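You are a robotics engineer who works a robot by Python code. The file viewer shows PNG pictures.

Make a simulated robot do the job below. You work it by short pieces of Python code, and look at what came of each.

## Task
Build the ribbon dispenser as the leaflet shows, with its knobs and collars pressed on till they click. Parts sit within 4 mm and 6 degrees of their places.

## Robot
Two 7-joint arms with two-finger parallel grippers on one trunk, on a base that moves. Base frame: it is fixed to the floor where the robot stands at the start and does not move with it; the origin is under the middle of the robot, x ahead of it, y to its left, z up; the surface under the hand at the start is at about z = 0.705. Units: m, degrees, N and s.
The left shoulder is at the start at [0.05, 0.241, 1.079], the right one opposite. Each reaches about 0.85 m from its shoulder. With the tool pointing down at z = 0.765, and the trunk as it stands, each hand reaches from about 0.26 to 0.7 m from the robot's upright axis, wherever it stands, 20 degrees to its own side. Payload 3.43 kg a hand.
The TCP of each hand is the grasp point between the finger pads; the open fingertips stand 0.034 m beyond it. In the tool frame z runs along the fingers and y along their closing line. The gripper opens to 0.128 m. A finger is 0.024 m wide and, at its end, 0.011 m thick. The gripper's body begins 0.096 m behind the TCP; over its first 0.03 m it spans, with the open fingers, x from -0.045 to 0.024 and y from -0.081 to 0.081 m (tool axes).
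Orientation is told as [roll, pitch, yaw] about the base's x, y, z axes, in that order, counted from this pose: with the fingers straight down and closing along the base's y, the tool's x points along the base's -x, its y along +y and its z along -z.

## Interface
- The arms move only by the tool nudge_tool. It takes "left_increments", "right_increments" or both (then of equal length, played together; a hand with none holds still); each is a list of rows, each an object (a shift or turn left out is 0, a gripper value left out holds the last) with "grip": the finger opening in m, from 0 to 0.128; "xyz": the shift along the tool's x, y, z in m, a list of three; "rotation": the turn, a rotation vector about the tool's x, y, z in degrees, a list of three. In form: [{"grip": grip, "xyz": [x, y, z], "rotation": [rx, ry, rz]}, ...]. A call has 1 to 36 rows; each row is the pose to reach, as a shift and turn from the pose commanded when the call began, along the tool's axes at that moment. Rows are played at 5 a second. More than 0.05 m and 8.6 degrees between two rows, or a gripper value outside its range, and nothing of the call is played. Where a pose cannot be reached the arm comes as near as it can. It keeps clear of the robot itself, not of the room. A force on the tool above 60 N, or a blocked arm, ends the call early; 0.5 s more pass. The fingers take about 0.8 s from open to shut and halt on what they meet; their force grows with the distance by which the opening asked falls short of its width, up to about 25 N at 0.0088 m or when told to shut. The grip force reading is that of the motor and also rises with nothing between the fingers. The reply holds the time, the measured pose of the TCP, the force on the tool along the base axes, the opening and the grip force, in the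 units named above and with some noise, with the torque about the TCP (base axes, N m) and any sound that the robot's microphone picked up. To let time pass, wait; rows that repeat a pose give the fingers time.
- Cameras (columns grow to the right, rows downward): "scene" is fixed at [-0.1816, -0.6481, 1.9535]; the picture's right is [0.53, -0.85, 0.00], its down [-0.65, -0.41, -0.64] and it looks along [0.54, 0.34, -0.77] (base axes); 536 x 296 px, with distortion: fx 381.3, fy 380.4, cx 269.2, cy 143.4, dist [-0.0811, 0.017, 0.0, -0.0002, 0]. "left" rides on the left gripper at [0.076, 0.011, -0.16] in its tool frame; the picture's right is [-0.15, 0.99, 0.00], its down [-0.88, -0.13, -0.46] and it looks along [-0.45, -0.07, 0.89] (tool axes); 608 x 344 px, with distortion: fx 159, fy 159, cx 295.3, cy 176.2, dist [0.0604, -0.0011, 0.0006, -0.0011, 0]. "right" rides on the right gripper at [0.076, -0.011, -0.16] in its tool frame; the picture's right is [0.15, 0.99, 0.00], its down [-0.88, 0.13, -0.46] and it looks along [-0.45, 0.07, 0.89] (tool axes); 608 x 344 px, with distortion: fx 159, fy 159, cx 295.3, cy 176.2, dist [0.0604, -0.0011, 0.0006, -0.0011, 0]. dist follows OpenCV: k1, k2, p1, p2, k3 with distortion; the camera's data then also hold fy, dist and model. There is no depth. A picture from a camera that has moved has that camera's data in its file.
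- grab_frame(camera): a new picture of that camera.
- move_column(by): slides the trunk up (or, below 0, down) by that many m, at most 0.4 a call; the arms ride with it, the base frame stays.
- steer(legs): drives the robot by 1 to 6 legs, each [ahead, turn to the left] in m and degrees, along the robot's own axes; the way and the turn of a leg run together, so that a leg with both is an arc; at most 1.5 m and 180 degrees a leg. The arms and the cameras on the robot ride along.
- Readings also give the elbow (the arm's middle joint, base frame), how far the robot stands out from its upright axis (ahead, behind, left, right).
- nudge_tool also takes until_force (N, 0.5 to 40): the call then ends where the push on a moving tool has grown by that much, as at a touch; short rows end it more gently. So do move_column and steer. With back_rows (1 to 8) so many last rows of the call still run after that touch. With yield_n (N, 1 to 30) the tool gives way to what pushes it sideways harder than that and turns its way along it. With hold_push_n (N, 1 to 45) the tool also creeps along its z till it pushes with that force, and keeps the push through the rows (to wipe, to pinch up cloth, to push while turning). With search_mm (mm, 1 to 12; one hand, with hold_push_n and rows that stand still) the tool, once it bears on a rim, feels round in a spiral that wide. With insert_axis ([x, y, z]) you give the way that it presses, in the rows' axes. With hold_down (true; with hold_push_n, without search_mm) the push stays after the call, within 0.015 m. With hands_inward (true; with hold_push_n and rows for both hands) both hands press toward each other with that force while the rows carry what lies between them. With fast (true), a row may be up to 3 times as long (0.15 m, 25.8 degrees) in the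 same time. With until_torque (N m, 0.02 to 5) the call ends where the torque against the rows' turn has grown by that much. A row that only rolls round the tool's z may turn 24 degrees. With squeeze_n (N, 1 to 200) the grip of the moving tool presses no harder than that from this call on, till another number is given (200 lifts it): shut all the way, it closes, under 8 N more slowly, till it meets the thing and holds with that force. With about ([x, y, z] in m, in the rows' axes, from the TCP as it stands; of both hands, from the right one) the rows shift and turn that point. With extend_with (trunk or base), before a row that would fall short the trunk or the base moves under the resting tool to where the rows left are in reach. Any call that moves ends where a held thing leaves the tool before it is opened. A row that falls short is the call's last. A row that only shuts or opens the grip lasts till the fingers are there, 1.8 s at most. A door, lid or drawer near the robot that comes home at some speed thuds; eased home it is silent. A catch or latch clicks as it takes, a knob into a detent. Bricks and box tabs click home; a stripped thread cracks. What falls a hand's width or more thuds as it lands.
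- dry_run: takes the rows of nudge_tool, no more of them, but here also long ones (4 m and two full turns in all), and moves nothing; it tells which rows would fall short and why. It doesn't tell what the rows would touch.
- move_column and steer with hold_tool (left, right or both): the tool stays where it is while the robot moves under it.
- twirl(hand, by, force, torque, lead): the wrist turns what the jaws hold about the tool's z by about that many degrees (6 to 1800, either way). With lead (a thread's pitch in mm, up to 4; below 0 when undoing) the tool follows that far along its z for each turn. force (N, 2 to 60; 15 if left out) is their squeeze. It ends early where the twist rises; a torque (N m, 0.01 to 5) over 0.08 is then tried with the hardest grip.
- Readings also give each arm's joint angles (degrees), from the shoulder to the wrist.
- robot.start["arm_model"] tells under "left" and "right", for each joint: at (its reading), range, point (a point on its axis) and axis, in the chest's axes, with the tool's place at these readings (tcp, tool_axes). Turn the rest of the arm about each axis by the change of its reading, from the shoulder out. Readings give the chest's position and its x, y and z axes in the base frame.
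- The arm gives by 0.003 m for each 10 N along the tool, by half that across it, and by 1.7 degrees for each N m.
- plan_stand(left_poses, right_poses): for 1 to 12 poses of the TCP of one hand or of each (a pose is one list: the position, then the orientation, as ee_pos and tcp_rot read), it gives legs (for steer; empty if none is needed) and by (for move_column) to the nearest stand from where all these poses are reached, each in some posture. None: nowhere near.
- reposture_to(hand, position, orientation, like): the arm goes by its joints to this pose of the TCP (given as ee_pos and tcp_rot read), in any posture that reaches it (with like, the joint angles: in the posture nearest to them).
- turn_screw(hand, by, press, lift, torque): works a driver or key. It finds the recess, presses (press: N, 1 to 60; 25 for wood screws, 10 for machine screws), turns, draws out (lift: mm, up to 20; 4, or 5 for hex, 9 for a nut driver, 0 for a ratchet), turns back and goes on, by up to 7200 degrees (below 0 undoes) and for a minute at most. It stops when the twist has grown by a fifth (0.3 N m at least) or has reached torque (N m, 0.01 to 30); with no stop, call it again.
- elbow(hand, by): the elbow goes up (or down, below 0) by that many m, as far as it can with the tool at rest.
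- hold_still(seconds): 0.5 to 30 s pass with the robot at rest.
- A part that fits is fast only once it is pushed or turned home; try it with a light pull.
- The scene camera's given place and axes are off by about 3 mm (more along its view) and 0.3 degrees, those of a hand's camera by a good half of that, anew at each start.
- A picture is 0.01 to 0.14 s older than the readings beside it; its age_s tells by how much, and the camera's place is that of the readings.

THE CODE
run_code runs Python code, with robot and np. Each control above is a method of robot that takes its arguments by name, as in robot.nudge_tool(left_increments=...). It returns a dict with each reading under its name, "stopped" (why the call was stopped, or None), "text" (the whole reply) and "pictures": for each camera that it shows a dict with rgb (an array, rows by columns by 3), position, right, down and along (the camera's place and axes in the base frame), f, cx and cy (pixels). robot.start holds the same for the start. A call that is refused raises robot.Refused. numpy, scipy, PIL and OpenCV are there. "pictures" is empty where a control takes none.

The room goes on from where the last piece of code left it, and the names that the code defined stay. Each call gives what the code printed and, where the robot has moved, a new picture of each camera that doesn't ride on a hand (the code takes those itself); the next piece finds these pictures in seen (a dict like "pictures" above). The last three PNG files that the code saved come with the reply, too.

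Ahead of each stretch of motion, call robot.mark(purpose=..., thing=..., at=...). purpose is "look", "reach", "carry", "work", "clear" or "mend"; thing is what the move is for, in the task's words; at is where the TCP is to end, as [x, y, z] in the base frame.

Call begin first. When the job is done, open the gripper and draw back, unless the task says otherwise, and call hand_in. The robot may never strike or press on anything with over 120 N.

Request:
begin()

```text
The code runs in /workdir/runs/start0.
time: 0.0
left_ee_pos: [0.4928, 0.1249, 0.9261]
left_tcp_rot: [0.1, 0.0, 0.1]
left_force: [-0.1, -0.4, -0.2]
left_wrist_torque: [0.03, -0.03, 0.01]
left_finger_gap: 0.128
left_grasp_force: 0.1
left_joint angles: [81.7, 24.7, -62.6, 88.4, 81.1, -113.5, 60.1]
left_elbow: [0.3372, 0.3537, 1.0458]
right_ee_pos: [0.3906, -0.2016, 0.9795]
right_tcp_rot: [0.1, 0.0, -0.1]
right_force: [-0.3, 0.1, -0.2]
right_wrist_torque: [0.0, -0.03, 0.02]
right_finger_gap: 0.1281
right_grasp_force: 0.0
right_joint angles: [89.0, 45.4, -62.1, 113.2, -79.3, 115.2, -110.0]
right_elbow: [0.2792, -0.4487, 1.0857]
trunk travel left (down, up): [-0.25, 0.151]
robot x, y, heading: [-0.0005, -0.0013, -0.3]
stands out: [0.539, 0.28, 0.426, 0.519]
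chest position: [-0.0, -0.0006, 1.0778]
chest axes: [[1.0, 0.0, 0.0], [0.0, 1.0, 0.0], [0.0, 0.0, 1.0]]
at 0 s; pictures: scene
```

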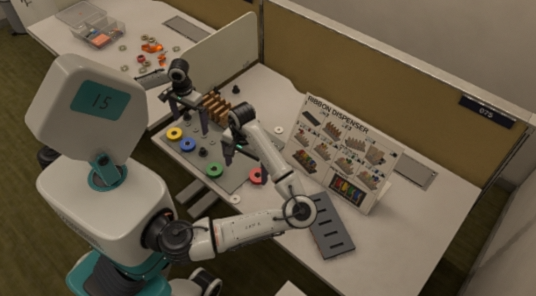

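```python
from PIL import Image
import cv2, json
print(robot.start.keys())
print(robot.start['arm_model'])
def save(p,name,s=2,crop=None):
    im=p['rgb'] if isinstance(p,dict) else p
    if crop: im=im[crop[1]:crop[3],crop[0]:crop[2]]
    im=cv2.resize(im,None,fx=s,fy=s,interpolation=cv2.INTER_CUBIC)
    Image.fromarray(im).save(name)
P={}
for c in ['scene','left','right']:
    r=robot.grab_frame(camera=c)
    print(r.keys()); P[c]=r['pictures'][c]
    print({k:v for k,v in P[c].items() if k!='rgb'})
save(P['scene'],'s.png',3);save(P['left'],'l.png',2.5);save(P['right'],'r.png',2.5)
```

```text
dict_keys(['stopped', 'text', 'time', 'left_ee_pos', 'left_tcp_rot', 'left_force', 'left_wrist_torque', 'left_finger_gap', 'left_grasp_force', 'left_joint angles', 'left_elbow', 'right_ee_pos', 'right_tcp_rot', 'right_force', 'right_wrist_torque', 'right_finger_gap', 'right_grasp_force', 'right_joint angles', 'right_elbow', 'trunk travel left (down, up)', 'robot x, y, heading', 'stands out', 'chest position', 'chest axes', 'pictures', 'arm_model'])
{'left': {'at': [81.69, 24.66, -62.57, 88.36, 81.08, -113.49, 60.1], 'range': [[-66.0, 170.0], [-23.0, 147.0], [-147.0, 147.0], [2.0, 144.0], [-164.0, 164.0], [-115.0, 115.0], [-172.0, 172.0]], 'point': [[0.05, 0.1767, 0.0], [0.05, 0.2411, 0.0], [0.1336, 0.28, -0.0122], [0.3374, 0.3544, -0.0327], [0.3992, 0.2869, 0.0027], [0.4928, 0.1249, 0.084], [0.4927, 0.1249, 0.029]], 'axis': [[0.0, -1.0, 0.0], [0.1445, 0.0, 0.9895], [-0.8992, -0.4173, 0.1313], [0.062, -0.4187, -0.906], [-0.4587, 0.7943, -0.3984], [-0.8661, -0.4999, 0.0006], [0.0006, 0.0001, 1.0]], 'slides': [False, False, False, False, False, False, False], 'tcp': [0.4926, 0.1249, -0.152], 'tool_axes': [[-1.0, -0.0016, 0.0006], [-0.0016, 1.0, -0.0001], [-0.0006, -0.0001, -1.0]]},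 'right': {'at': [88.99, 45.37, -62.07, 113.16, -79.27, 115.16, -109.98], 'range': [[-66.0, 170.0], [-23.0, 147.0], [-147.0, 147.0], [2.0, 144.0], [-164.0, 164.0], [-115.0, 115.0], [-172.0, 172.0]], 'point': [[0.05, -0.1768, 0.0], [0.05, -0.2412, 0.0], [0.1153, -0.3073, -0.0011], [0.2805, -0.4494, 0.0053], [0.3281, -0.3759, 0.0495], [0.3912, -0.2024, 0.1363], [0.3912, -0.2024, 0.0813]], 'axis': [[0.0, -1.0, 0.0], [-0.0176, 0.0, -0.9998], [0.7024, -0.7117, -0.0123], [-0.3177, -0.329, 0.8893], [0.3093, 0.8506, 0.4252], [-0.9398, 0.3417, 0.0], [0.0001, 0.0, -1.0]], 'slides': [False, False, False, False, False, False, False], 'tcp': [0.3912, -0.2024, -0.0997], 'tool_axes': [[-1.0, 0.0, -0.0001], [0.0, 1.0, 0.0], [0.0001, 0.0, -1.0]]}}
dict_keys(['stopped', 'text', 'taken', 'pictures'])
{'position': array([-0.1816, -0.6481,  1.9535]), 'right': array([ 0.5318, -0.8469,  0.    ]), 'down': array([-0.6491, -0.4076, -0.6423]), 'along': array([ 0.544 ,  0.3416, -0.7664]), 'f': 381.3, 'cx': 269.2, 'cy': 143.4, 'fy': 380.4, 'dist': array([-0.0811,  0.017 ,  0.    , -0.0002,  0.    ]), 'model': 'radial', 'age_s': 0.048}
dict_keys(['stopped', 'text', 'taken', 'pictures'])
{'position': array([0.417 , 0.136 , 1.0865]), 'right': array([1.442e-01, 9.896e-01, 2.000e-04]), 'down': array([ 0.8811, -0.1285,  0.4552]), 'along': array([ 0.4505, -0.0654, -0.8904]), 'f': 159.0, 'cx': 295.3, 'cy': 176.2, 'fy': 159.0, 'dist': array([ 0.0604, -0.0011,  0.0006, -0.0011,  0.    ]), 'model': 'radial', 'age_s': 0.042}
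dict_keys(['stopped', 'text', 'taken', 'pictures'])
{'position': array([ 0.315 , -0.2132,  1.1389]), 'right': array([-0.1464,  0.9892,  0.0011]), 'down': array([0.8801, 0.1297, 0.4568]), 'along': array([ 0.4517,  0.0678, -0.8896]), 'f': 159.0, 'cx': 295.3, 'cy': 176.2, 'fy': 159.0, 'dist': array([ 0.0604, -0.0011,  0.0006, -0.0011,  0.    ]), 'model': 'radial', 'age_s': 0.051}
at 0 s; pictures: s.png, l.png, r.png
```

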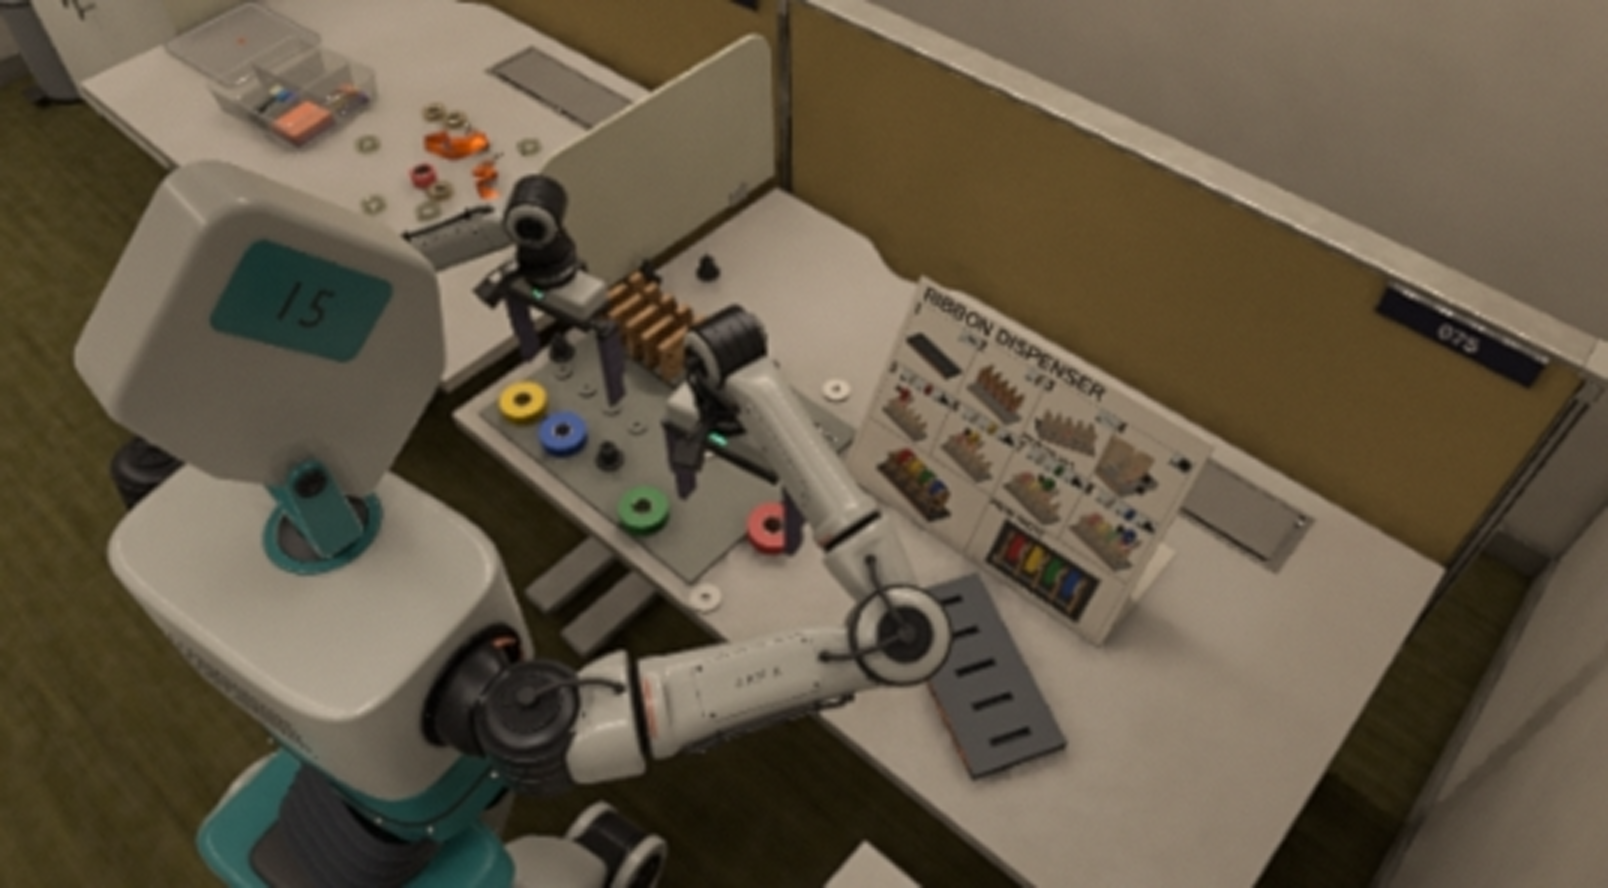

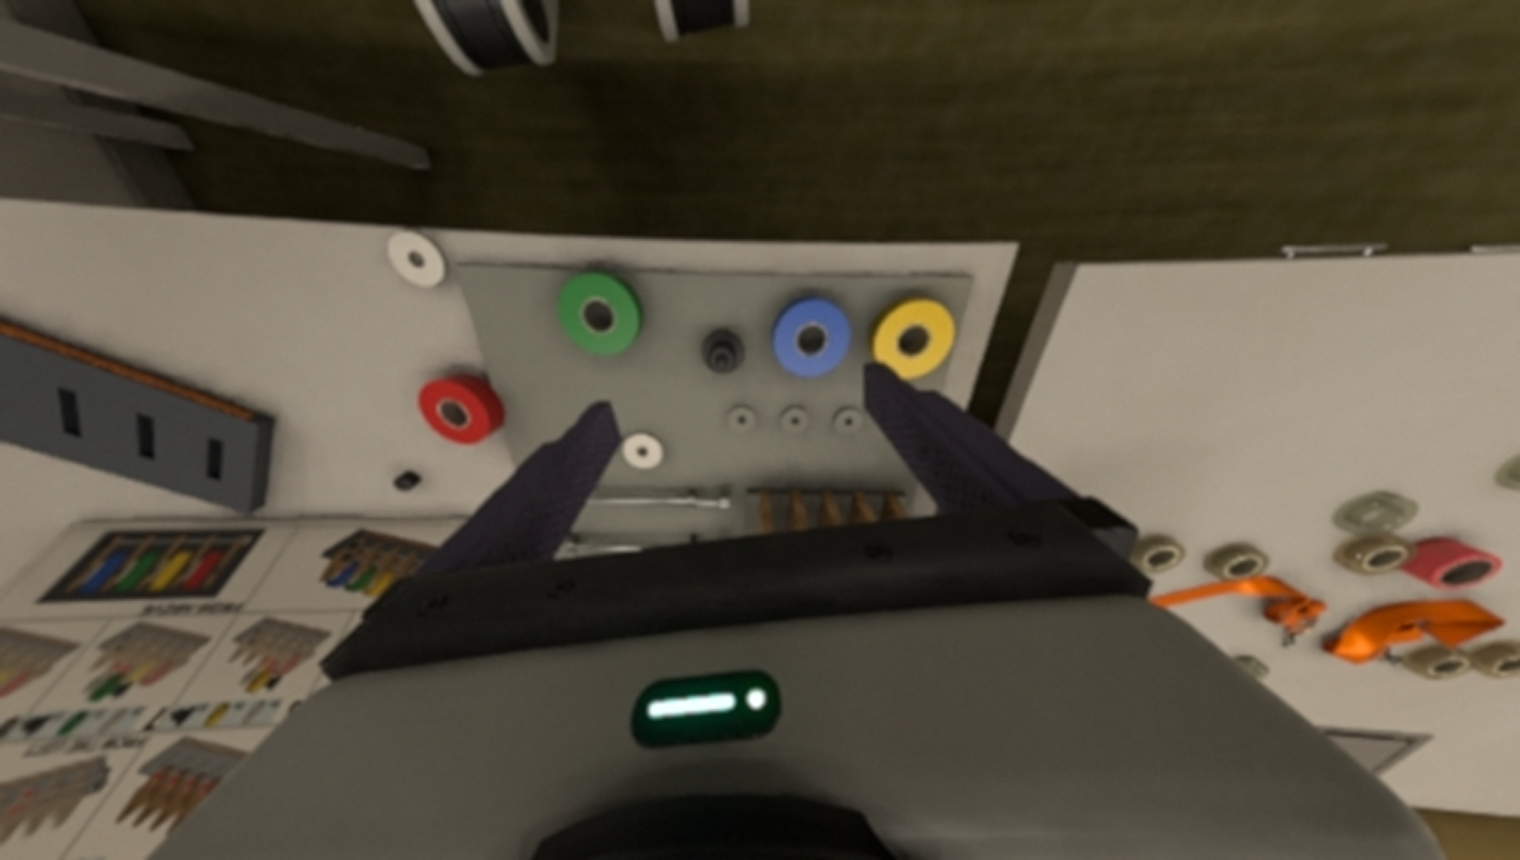

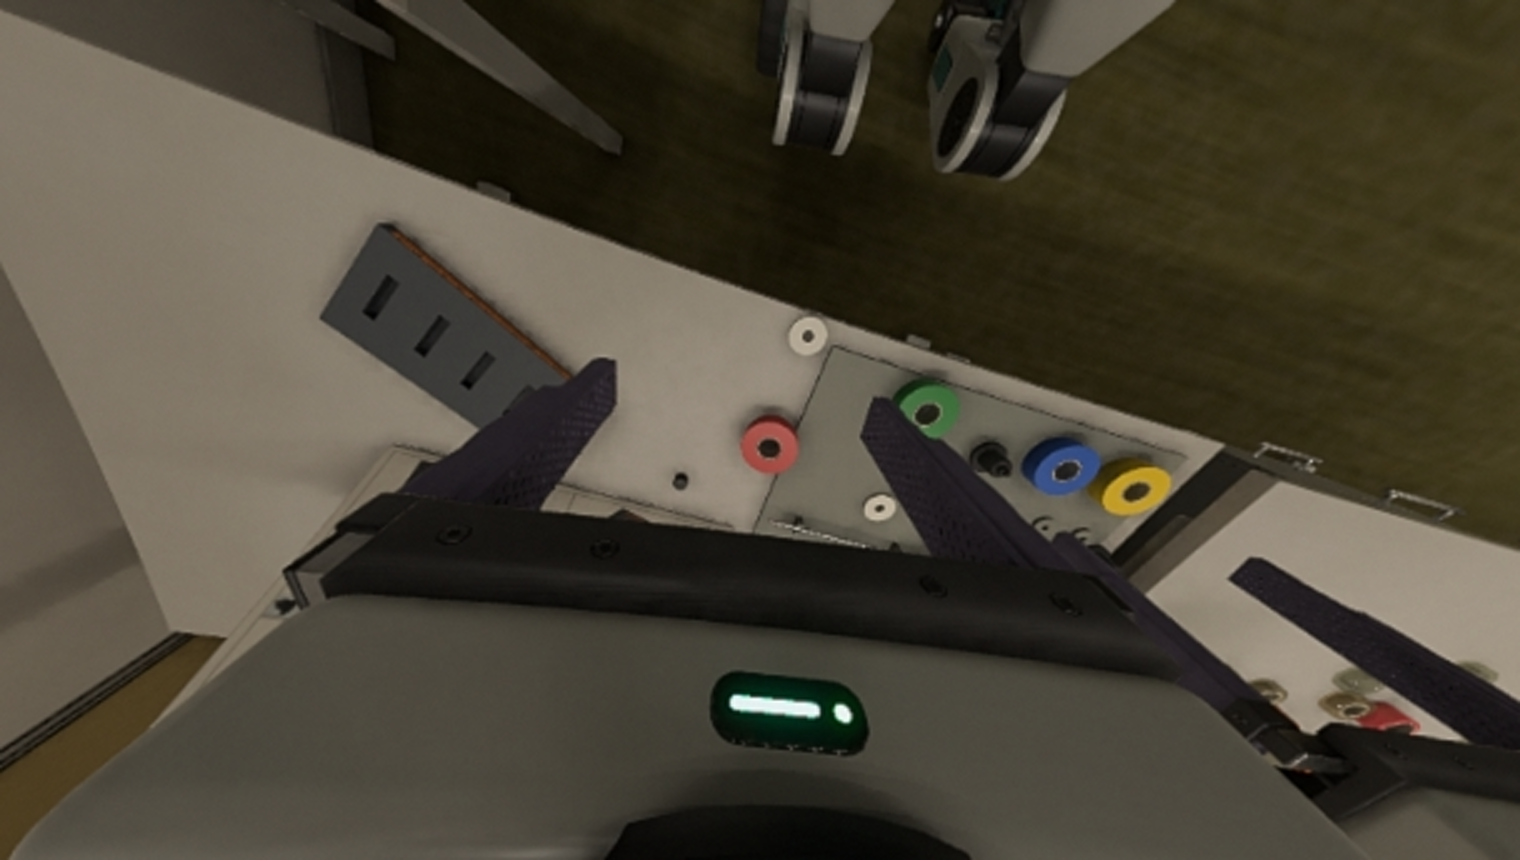

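```python
def grab(c,n=6):
    ims=[];
    for i in range(n):
        p=robot.grab_frame(camera=c)['pictures'][c]; ims.append(p['rgb'].astype(np.float32))
    p=dict(p); p['rgb']=np.clip(np.mean(ims,0)+.5,0,255).astype(np.uint8); p['fl']=np.mean(ims,0); return p
S0=grab('scene',16);L0=grab('left',10);R0=grab('right',10)
def enh(im,g=0.75):
    return (255*(np.clip(im/ np.percentile(im,99.5),0,1)**g)).astype(np.uint8)
save(enh(S0['fl'][85:220,275:410]),'s.png',9)
save(enh(S0['fl'][70:220,145:300]),'s2.png',8)
save(enh(L0['fl'][::-1,::-1][0:150,400:608]),'l.png',7)
```

```text
at 0 s; pictures: s.png, s2.png, l.png
```

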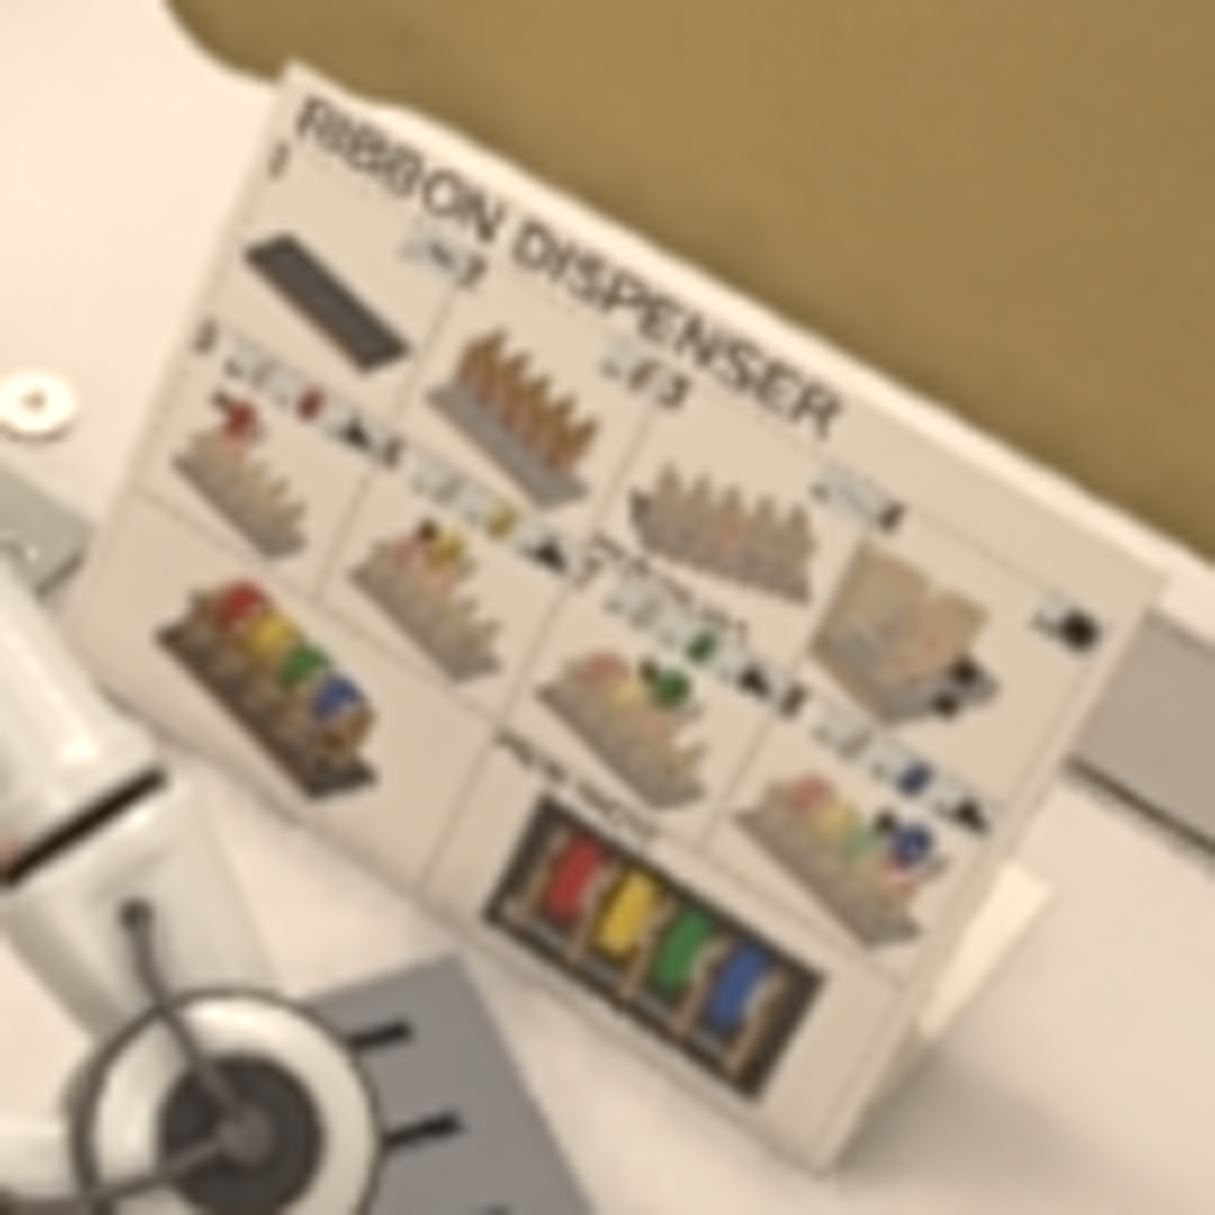

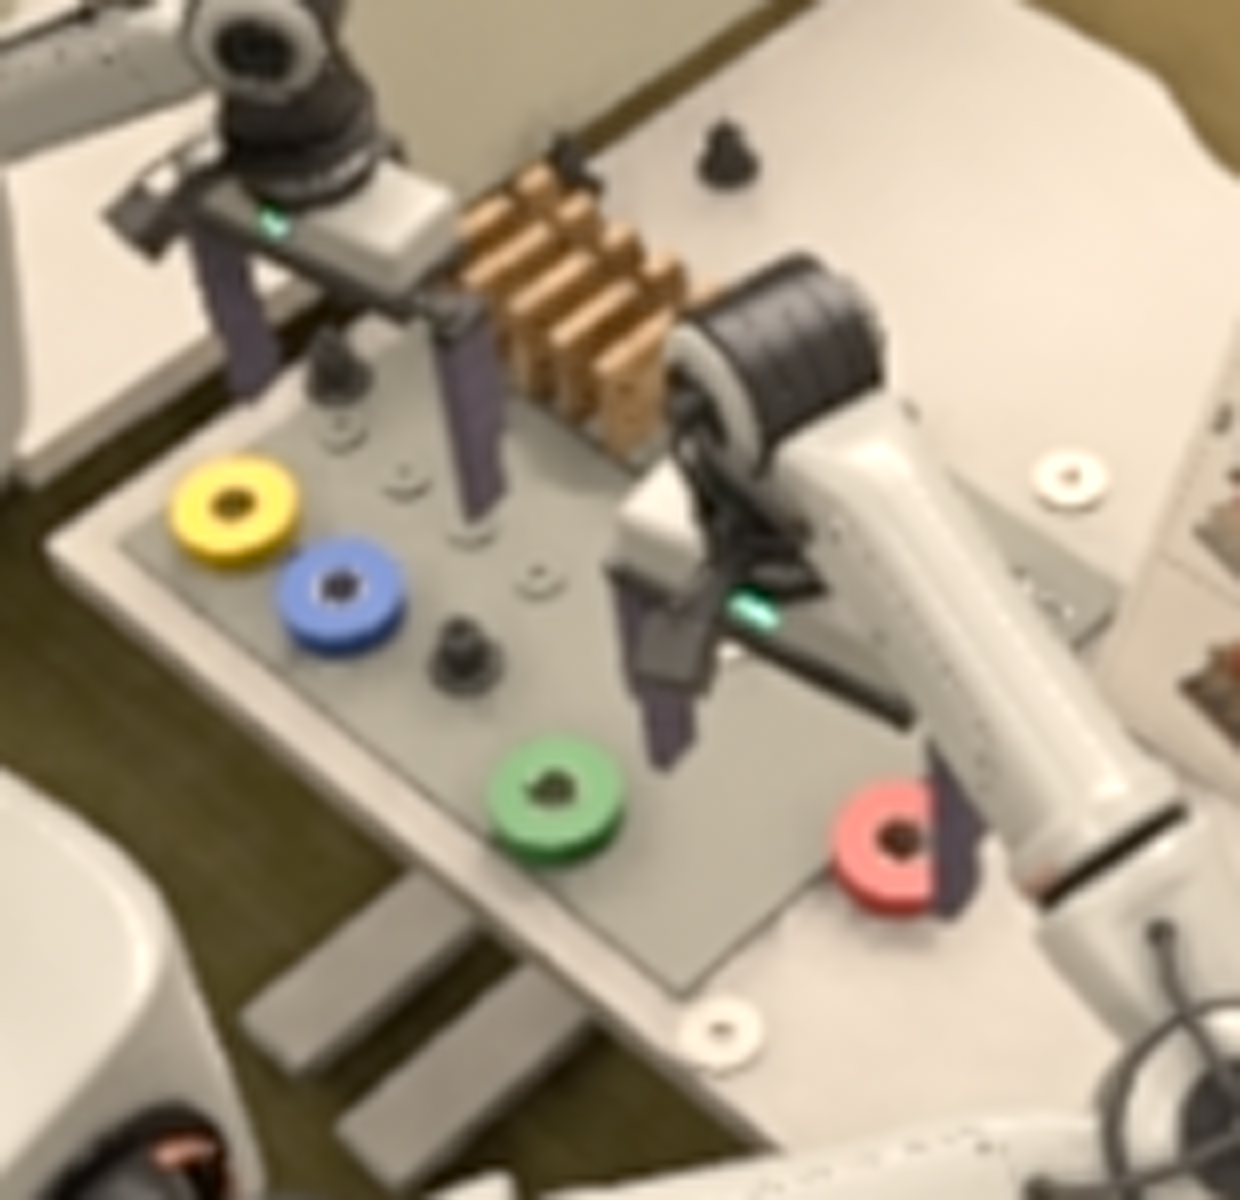

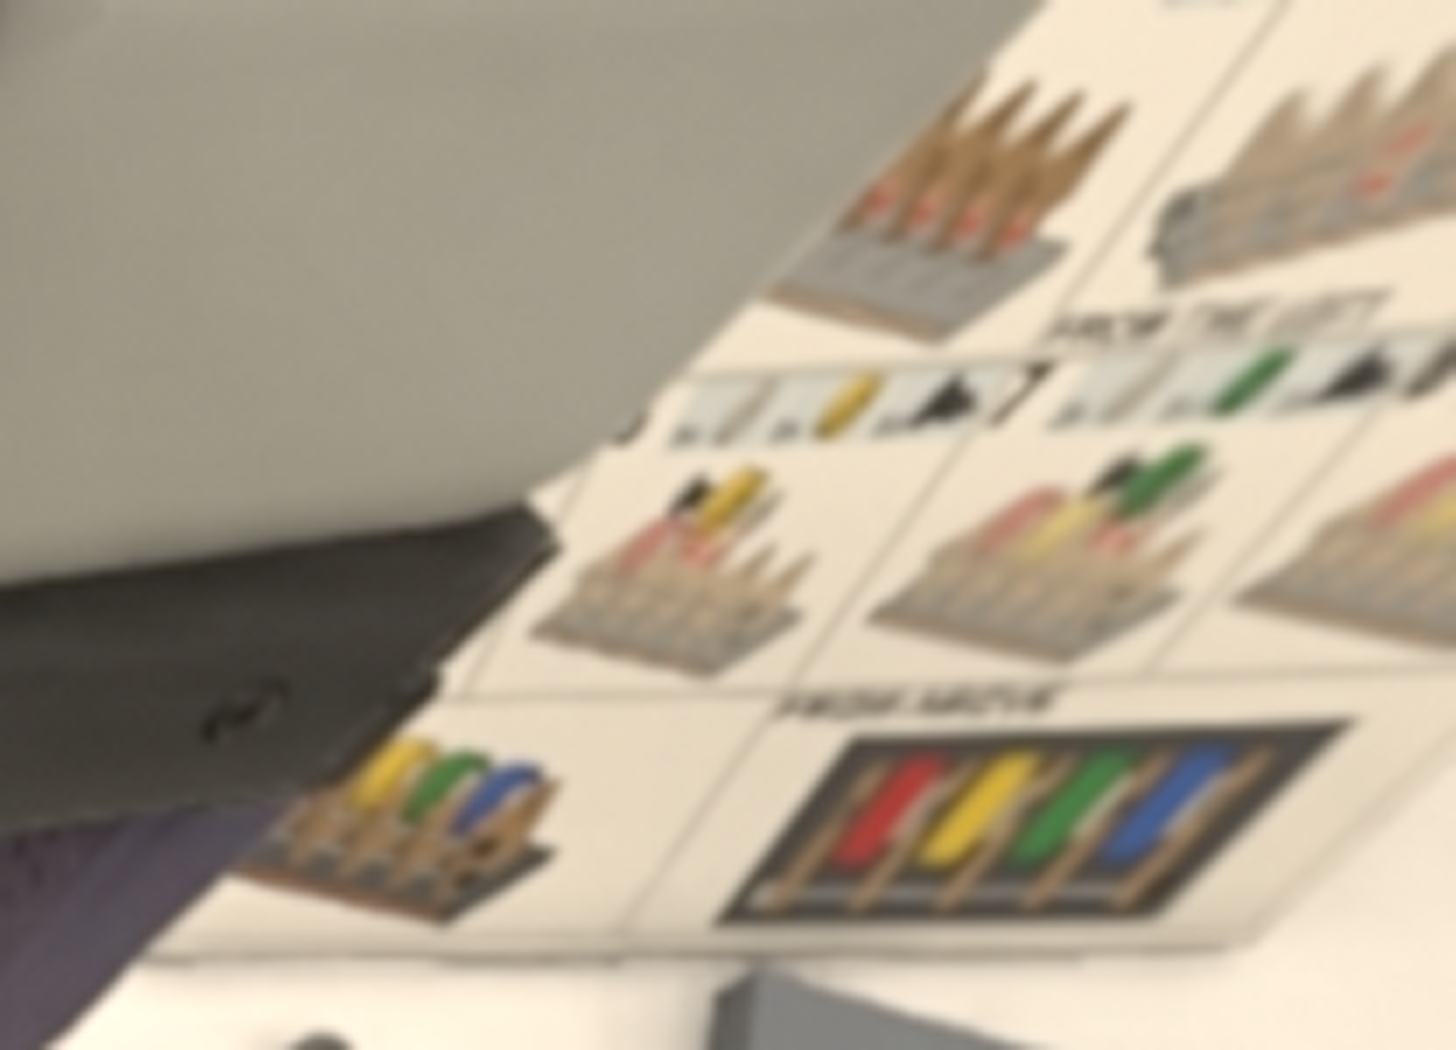

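```python
from scipy.spatial.transform import Rotation as Rot
from scipy.optimize import least_squares
np.set_printoptions(precision=4,suppress=True,linewidth=160)
def KD(p): return np.array([[p['f'],0,p['cx']],[0,p['fy'],p['cy']],[0,0,1.]]),np.array(p['dist'],float)
def CR(p):
    M=np.array([p['right'],p['down'],p['along']],float).T
    U,_,V=np.linalg.svd(M); return U@V
def ray(p,uv):
    uv=np.array(uv,float).reshape(-1,2); K,D=KD(p)
    n=cv2.undistortPointsIter(uv.reshape(-1,1,2),K,D,None,None,(cv2.TERM_CRITERIA_COUNT|cv2.TERM_CRITERIA_EPS,100,1e-9)).reshape(-1,2)
    d=np.c_[n,np.ones(len(n))]@CR(p).T
    return d/np.linalg.norm(d,axis=1,keepdims=True)
def onz(p,uv,z):
    d=ray(p,uv); o=np.array(p['position']); t=(z-o[2])/d[:,2]
    return np.squeeze(o+d*t[:,None])
def proj(p,X):
    X=np.array(X,float).reshape(-1,3); c=(X-p['position'])@CR(p)
    z=np.where(c[:,2]>1e-3,c[:,2],np.nan)
    x=c[:,0]/z;y=c[:,1]/z;k1,k2,p1,p2,k3=p['dist'];r2=x*x+y*y
    r2=np.where(r2<12,r2,np.nan)
    f=1+k1*r2+k2*r2*r2+k3*r2**3
    xd=x*f+2*p1*x*y+p2*(r2+2*x*x); yd=y*f+p1*(r2+2*y*y)+2*p2*x*y
    return np.squeeze(np.c_[p['f']*xd+p['cx'],p['fy']*yd+p['cy']])
def tri(obs):
    A=np.zeros((3,3));b=np.zeros(3)
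    for p,uv in obs:
        d=ray(p,uv)[0];M=np.eye(3)-np.outer(d,d);A+=M;b+=M@p['position']
    X=np.linalg.solve(A,b)
    return X,[np.round(proj(p,X)-uv,1) for p,uv in obs]
def plane_view(p,O,ex,ey,w,h,res=0.0005,g=0.8,raw=False):
    u,v=np.meshgrid(np.arange(int(w/res))*res,np.arange(int(h/res))*res)
    X=np.array(O)+u[...,None]*np.array(ex)+v[...,None]*np.array(ey)
    uv=np.nan_to_num(proj(p,X.reshape(-1,3)),nan=-10).reshape(u.shape+(2,)).astype(np.float32)
    src=p.get('fl',p['rgb']).astype(np.float32)
    im=cv2.remap(src,uv[...,0],uv[...,1],cv2.INTER_CUBIC)
    return im if raw else enh(im,g)
def top(p,x0,x1,y0,y1,z,res=0.0005,grid=0.05,g=0.8):
    # picture: up = +x, left = +y
    im=plane_view(p,[x1,y1,z],[0,-1,0],[-1,0,0],y1-y0,x1-x0,res,g).copy()
    if grid:
        for x in np.arange(np.ceil(x0/grid)*grid,x1,grid):
            r=int(round((x1-x)/res)); cv2.putText(im,'%.3f'%x,(2,r-2),0,0.4,(0,0,255),1)
            for y in np.arange(np.ceil(y0/grid)*grid,y1,grid):
                c=int(round((y1-y)/res)); cv2.drawMarker(im,(c,r),(0,255,255),cv2.MARKER_CROSS,7,1)
        for y in np.arange(np.ceil(y0/grid)*grid,y1,grid):
            c=int(round((y1-y)/res)); cv2.putText(im,'%.3f'%y,(c-18,12),0,0.4,(0,0,255),1)
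    return im
def sv(im,n): Image.fromarray(im).save(n)
sv(top(S0,0.25,1.0,-0.8,0.4,0.705,0.0008),'s.png')
sv(top(L0,0.25,0.75,-0.5,0.4,0.705,0.0006),'l.png')
sv(top(R0,0.25,0.75,-0.7,0.3,0.705,0.0007),'r.png')
print(onz(S0,[[367,215],[282,156]],0.705))
```

```text
[[ 0.6031 -0.5846  0.705 ]
 [ 0.6748 -0.1732  0.705 ]]
at 0 s; pictures: s.png, l.png, r.png
```

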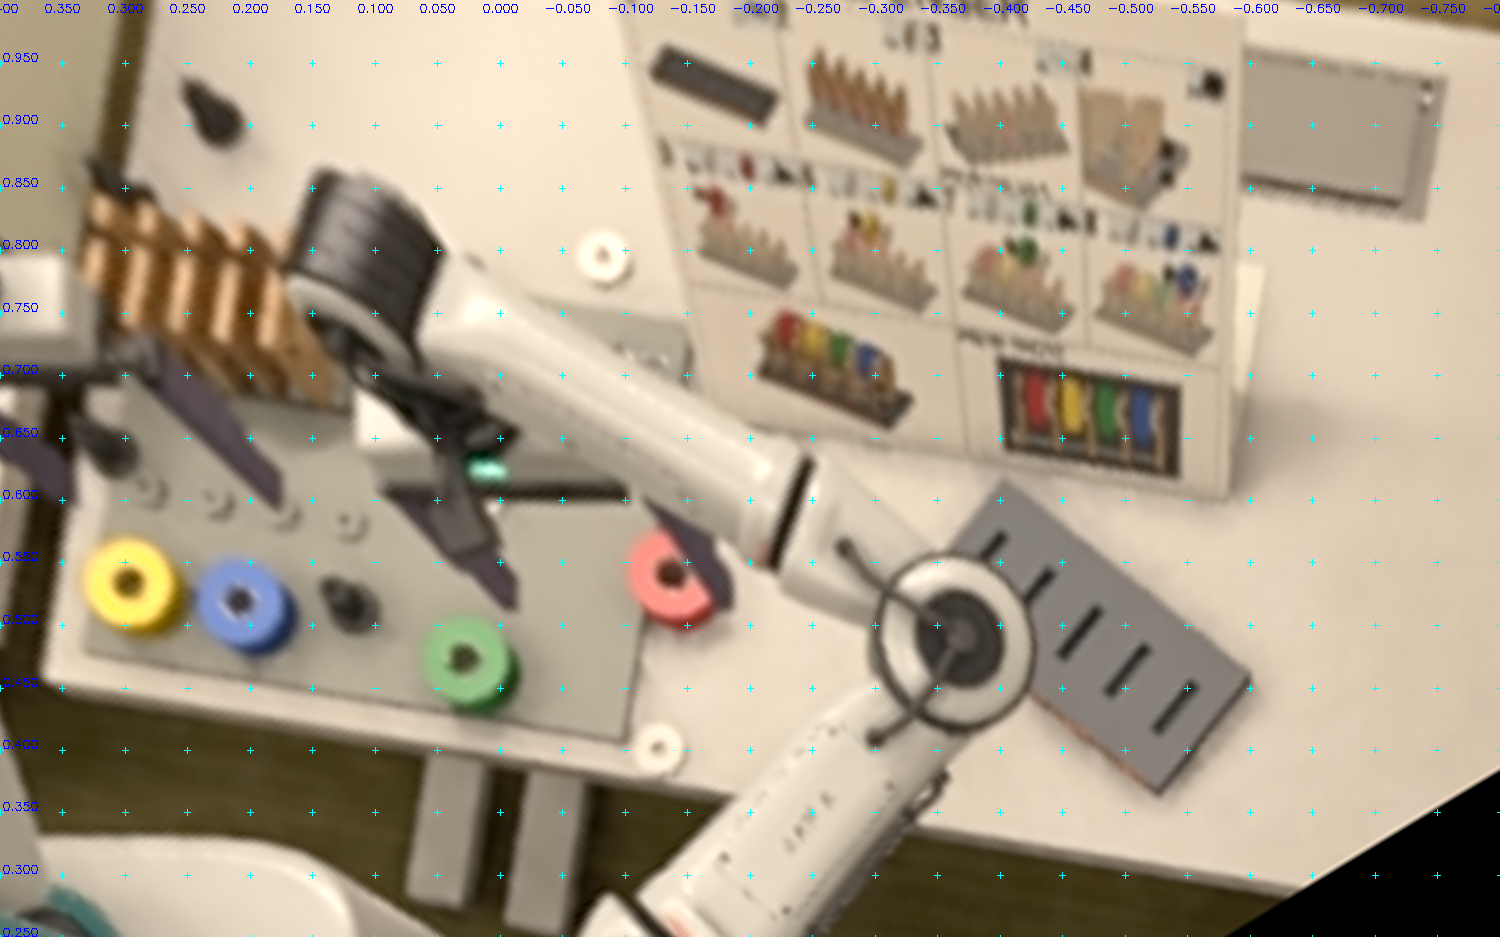

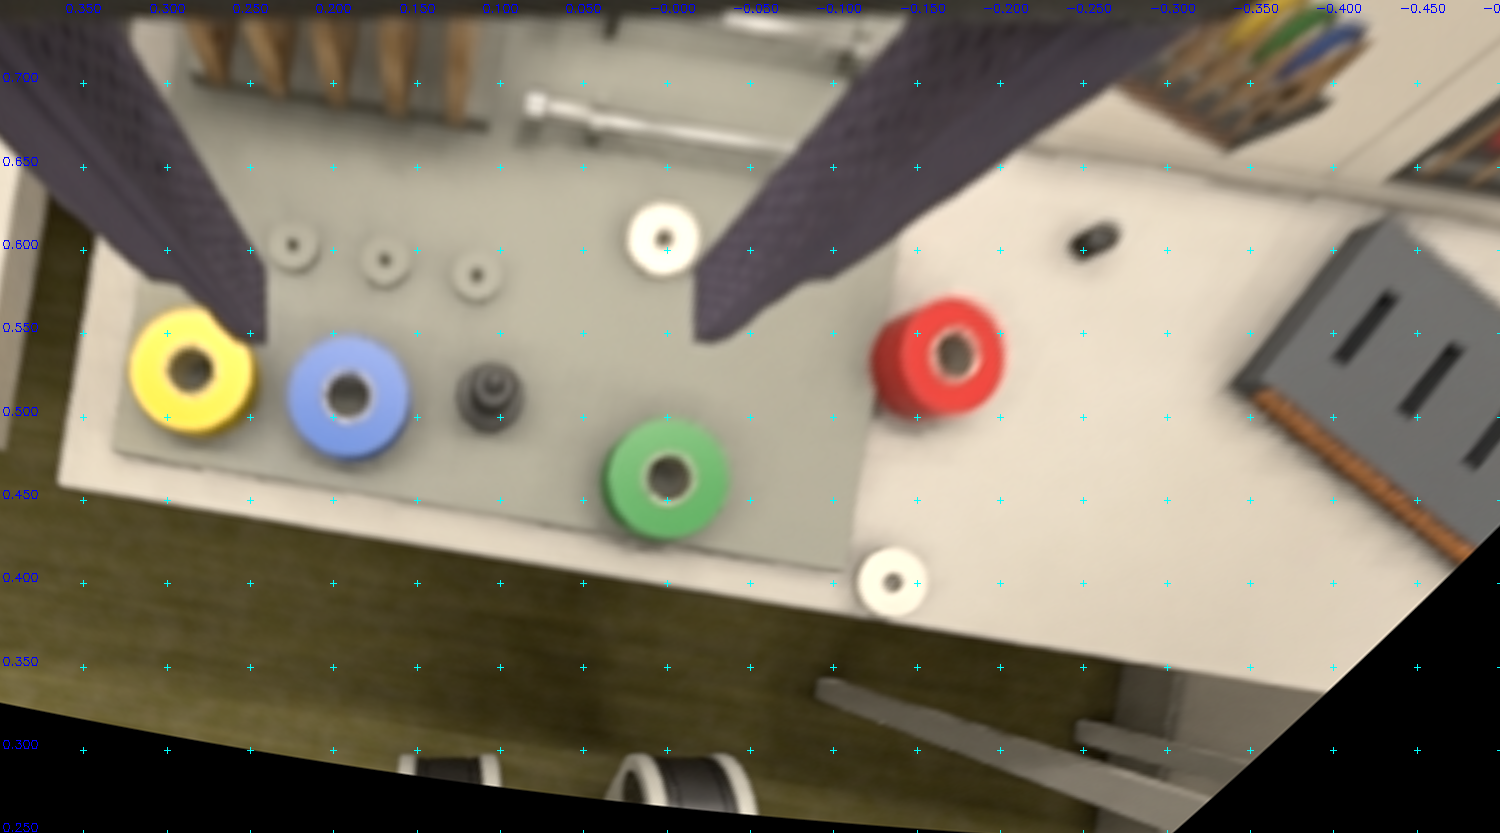

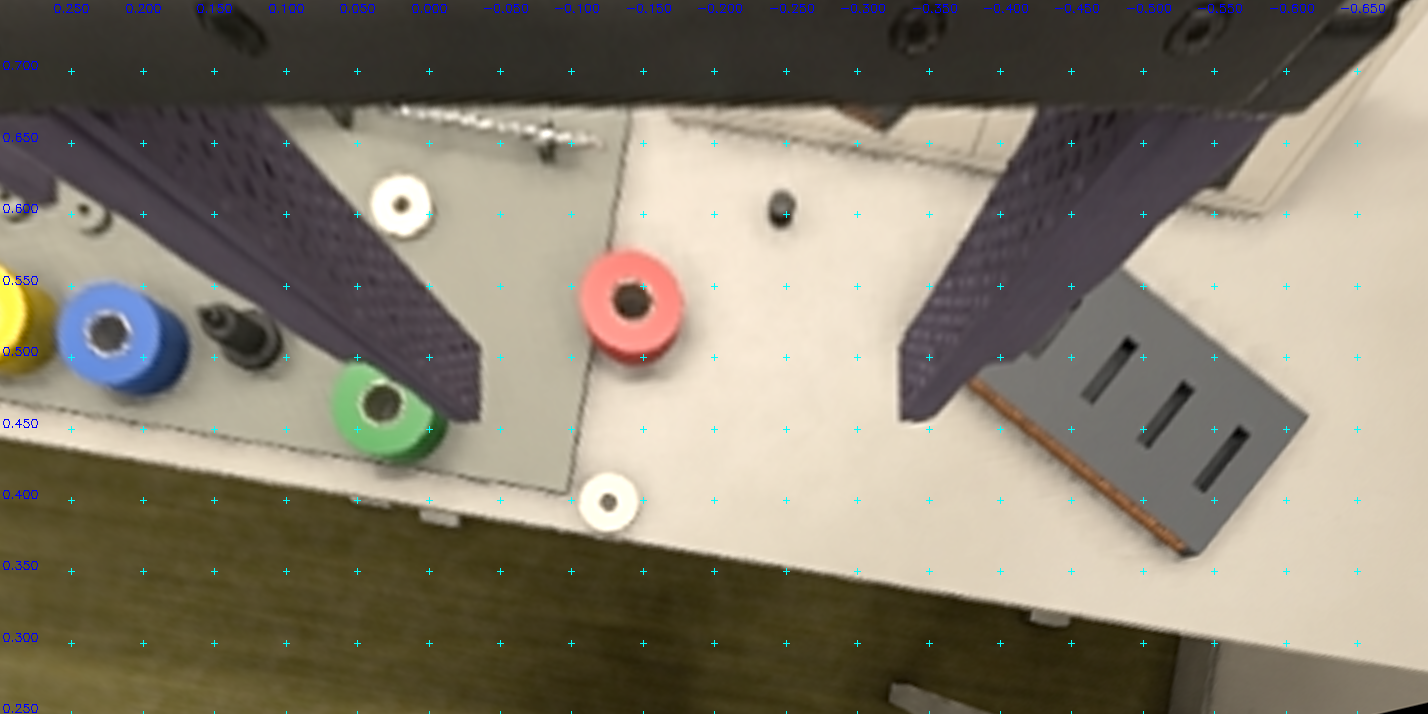

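```python
import time
RD=np.diag([-1.,1,-1])
def rpy2R(r): return Rot.from_euler('xyz',r,degrees=True).as_matrix()@RD
def R2rpy(R): return Rot.from_matrix(R@RD).as_euler('xyz',degrees=True)
def leaf(q):
    x,y,yaw,tilt,w,h=q
    ex=np.array([np.sin(yaw),-np.cos(yaw),0]); f=np.array([np.cos(yaw),np.sin(yaw),0]); eu=f*np.sin(tilt)+np.array([0,0,np.cos(tilt)])
    O=np.array([x,y,0.707]); return O,ex,eu,w,h
def res(q):
    O,ex,eu,w,h=leaf(q)
    X=[O+h*eu,O+h*eu+w*ex,O+w*ex]
    uv=np.array([[292,62],[1168,578],[828,1172]])/9+[275,85]-0.44
    r=(proj(S0,X)-uv).ravel()
    return np.r_[r,(O[:2]-[0.667,-0.17])*300]
s=least_squares(res,[0.67,-0.17,-0.17,0.4,0.42,0.3]);print(s.x,np.degrees(s.x[2:4]),s.fun)
LO,Lex,Leu,Lw,Lh=leaf(s.x); Ln=np.cross(Lex,Leu);print(LO+Lh*Leu,LO+Lh*Leu+Lw*Lex,Ln)
ST=dict(robot.start)
CMD={h:[np.array(ST[h+'_ee_pos']),rpy2R(ST[h+'_tcp_rot'])] for h in ['left','right']}
GR={'left':0.128,'right':0.128}
def mkrow(h,p,R,g=None):
    p0,R0=CMD[h]
    d={'xyz':[float(v) for v in R0.T@(np.array(p)-p0)],'rotation':[float(v) for v in Rot.from_matrix(R0.T@R).as_rotvec(degrees=True)]}
    if g is not None: d['grip']=float(g)
    return d
def dry(h,poses):
    r=robot.dry_run(**{h+'_increments':[mkrow(h,p,R) for p,R in poses]}); print(r['text']); return r
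def toolR(z,y):
    z=np.array(z,float);z/=np.linalg.norm(z);y=np.array(y,float);y=y-z*(y@z);y/=np.linalg.norm(y);return np.c_[np.cross(y,z),y,z]
Rl=toolR(-Ln,-Lex); print(R2rpy(Rl))
C=LO+0.55*Lw*Lex+0.62*Lh*Leu
pl=C+Ln*0.065-Rl[:,0]*0.076; print(C,pl)
dry('right',[(pl,Rl)])
```

```text
[ 0.6683 -0.1701 -0.1652  0.5048  0.4185  0.2986] [-9.4658 28.9203] [-0.2733  0.5355  0.2076 -0.4961 -0.2353  0.4784  0.3977 -0.0438]
[ 0.8108 -0.1939  0.9683] [ 0.7419 -0.6067  0.9683] [-0.8634  0.144   0.4836]
[ -0.     -61.0797  -9.4658]
[ 0.7188 -0.4119  0.869 ] [ 0.6989 -0.4086  0.967 ]
every row is in reach
at 0 s; pictures: scene
```

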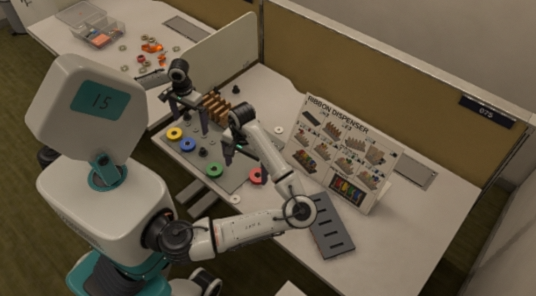

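```python
from scipy.spatial.transform import Slerp
from scipy.ndimage import gaussian_filter1d
def dense(h,wps,blend=0.03):
    # wps: (p,R[,grip]); returns dense poses with rounded corners
    p0,R0=CMD[h]; Ps=[np.array(p0)];Rs=[R0];Gs=[GR[h]]
    for w in wps:
        Ps.append(np.array(w[0],float) if w[0] is not None else Ps[-1]); Rs.append(w[1] if (len(w)>1 and w[1] is not None) else Rs[-1]); Gs.append(w[2] if len(w)>2 and w[2] is not None else Gs[-1])
    Ps=np.array(Ps); RR=Rot.from_matrix(np.array(Rs))
    L=[max(np.linalg.norm(Ps[i+1]-Ps[i]),np.degrees((RR[i].inv()*RR[i+1]).magnitude())*0.05/8.6,1e-4) for i in range(len(Ps)-1)]
    s=np.r_[0,np.cumsum(L)]; n=max(int(s[-1]/0.0005),20); t=np.linspace(0,s[-1],n)
    p=np.array([np.interp(t,s,Ps[:,k]) for k in range(3)]).T
    if len(Ps)>2 and blend>0:
        sg=blend/2.5/(t[1]-t[0]); m=int(min(4*sg+1,n-1))
        pe=np.r_[2*p[0]-p[m:0:-1],p,2*p[-1]-p[-2:-m-2:-1]]
        p=gaussian_filter1d(pe,sg,axis=0,radius=m)[m:m+n]
    r=Slerp(s,RR)(np.clip(t,0,s[-1])); g=np.interp(t,s,Gs)
    return t,p,r,g
def nrows(Ltot,v): return max(1,int(np.ceil(Ltot/v+1.0))) if Ltot>v*0.6 else 1
def ease(n):
    if n<=2: return np.arange(1,n+1)/n
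    w=np.ones(n); w[0]=0.6; w[-1]=0.4
    return np.cumsum(w)/w.sum()
def plan(h,wps,v=0.04,blend=0.03,n=None):
    t,p,r,g=dense(h,wps,blend)
    if n is None: n=nrows(t[-1],v)
    idx=np.round(ease(n)*(len(t)-1)).astype(int)
    return [(p[i],r[int(i)].as_matrix(),float(g[i])) for i in idx]
LOG=[]
def show(r,hs=('left','right')):
    for h in hs:
        if h+'_ee_pos' in r:
            print(h,'pos',r[h+'_ee_pos'],'rot',r[h+'_tcp_rot'],'F',r[h+'_force'],'T',r[h+'_wrist_torque'],'gap',r[h+'_finger_gap'],'gf',r[h+'_grasp_force'],'J',r[h+'_joint angles'])
    known=['left_','right_','time:','trunk travel','robot x','stands out','chest']
    ex=[l for l in r['text'].split('\n') if not any(l.startswith(k) for k in known)]
    print('t',r.get('time'),'stopped:',r['stopped'],ex)
def meas(h): return np.array(ST[h+'_ee_pos']),rpy2R(ST[h+'_tcp_rot'])
def upd(r):
    ST.update({k:v for k,v in r.items() if k!='pictures'}); LOG.append({k:v for k,v in r.items() if k!='pictures'})
def sync(h): CMD[h]=list(meas(h))
def play(rows,quiet=False,**kw):
    # rows: {hand:[(p,R,g),...]}
    n=len(next(iter(rows.values())))
    for a in range(0,n,36):
        args={}
        for h in rows:
            args[h+'_increments']=[mkrow(h,p,R,g if (g is not None and any(abs(x[2]-GR[h])>1e-6 for x in rows[h][a:a+36] if x[2] is not None)) else None) for p,R,g in rows[h][a:a+36]]
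        r=robot.nudge_tool(**args,**kw); upd(r)
        for h in rows:
            p,R,g=rows[h][a:a+36][-1]
            if r['stopped'] or any(k in kw for k in ['hold_push_n','yield_n']): sync(h)
            else: CMD[h]=[np.array(p),R]
            if g is not None: GR[h]=g
        if r['stopped']: break
    if not quiet: show(r,list(rows))
    return r
def go(h,wps,v=0.04,blend=0.03,n=None,**kw): return play({h:plan(h,wps,v,blend,n)},**kw)
def go2(wl,wr,v=0.04,blend=0.03,**kw):
    n=max(len(plan('left',wl,v,blend)),len(plan('right',wr,v,blend)))
    return play({'left':plan('left',wl,v,blend,n),'right':plan('right',wr,v,blend,n)},**kw)
def mark(p,t,at): robot.mark(purpose=p,thing=t,at=[float(round(x,4)) for x in at])
C=LO+0.55*Lw*Lex+0.66*Lh*Leu
pl=C+Ln*0.065-Rl[:,0]*0.076
mark('look','leaflet',pl)
r=go('right',[(pl,Rl)])
print(r['text'])
R1=grab('right',12)
sv(plane_view(R1,LO+Lh*Leu,Lex,-Leu,Lw,Lh,0.00028),'a.png')
save(R1['rgb'][::-1,::-1],'r.png',2.5)
```

```text
right pos [0.7045, -0.4093, 0.9782] rot [-0.5, -60.8, -9.2] F [0.1, -0.4, -0.7] T [-0.01, -0.02, -0.01] gap 0.1281 gf 0.1 J [84.5, 58.7, -79.1, 86.7, -136.7, 50.1, -128.6]
t 2.6 stopped: None ["right joints allow a turn about the tool's z of: [340.0, -50.0]"]
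time: 2.6
left_ee_pos: [0.4929, 0.125, 0.9262]
left_tcp_rot: [0.1, 0.0, 0.1]
left_force: [0.7, -0.4, 0.6]
left_wrist_torque: [-0.01, 0.01, -0.02]
left_finger_gap: 0.128
left_grasp_force: 0.1
left_joint angles: [82.0, 24.6, -62.4, 88.2, 81.3, -113.7, 60.1]
left_elbow: [0.3377, 0.3597, 1.0444]
right_ee_pos: [0.7045, -0.4093, 0.9782]
right_tcp_rot: [-0.5, -60.8, -9.2]
right_force: [0.1, -0.4, -0.7]
right_wrist_torque: [-0.01, -0.02, -0.01]
right_finger_gap: 0.1281
right_grasp_force: 0.1
right_joint angles: [84.5, 58.7, -79.1, 86.7, -136.7, 50.1, -128.6]
right_elbow: [0.2288, -0.4951, 1.0627]
right joints allow a turn about the tool's z of: [340.0, -50.0]
trunk travel left (down, up): [-0.25, 0.151]
robot x, y, heading: [-0.0005, -0.0013, -0.3]
stands out: [0.752, 0.28, 0.426, 0.559]
chest position: [0.0002, -0.0003, 1.0765]
chest axes: [[1.0, 0.0, -0.0001], [0.0, 1.0, -0.0001], [0.0001, 0.0001, 1.0]]
at 3 s; pictures: scene, a.png, r.png
```

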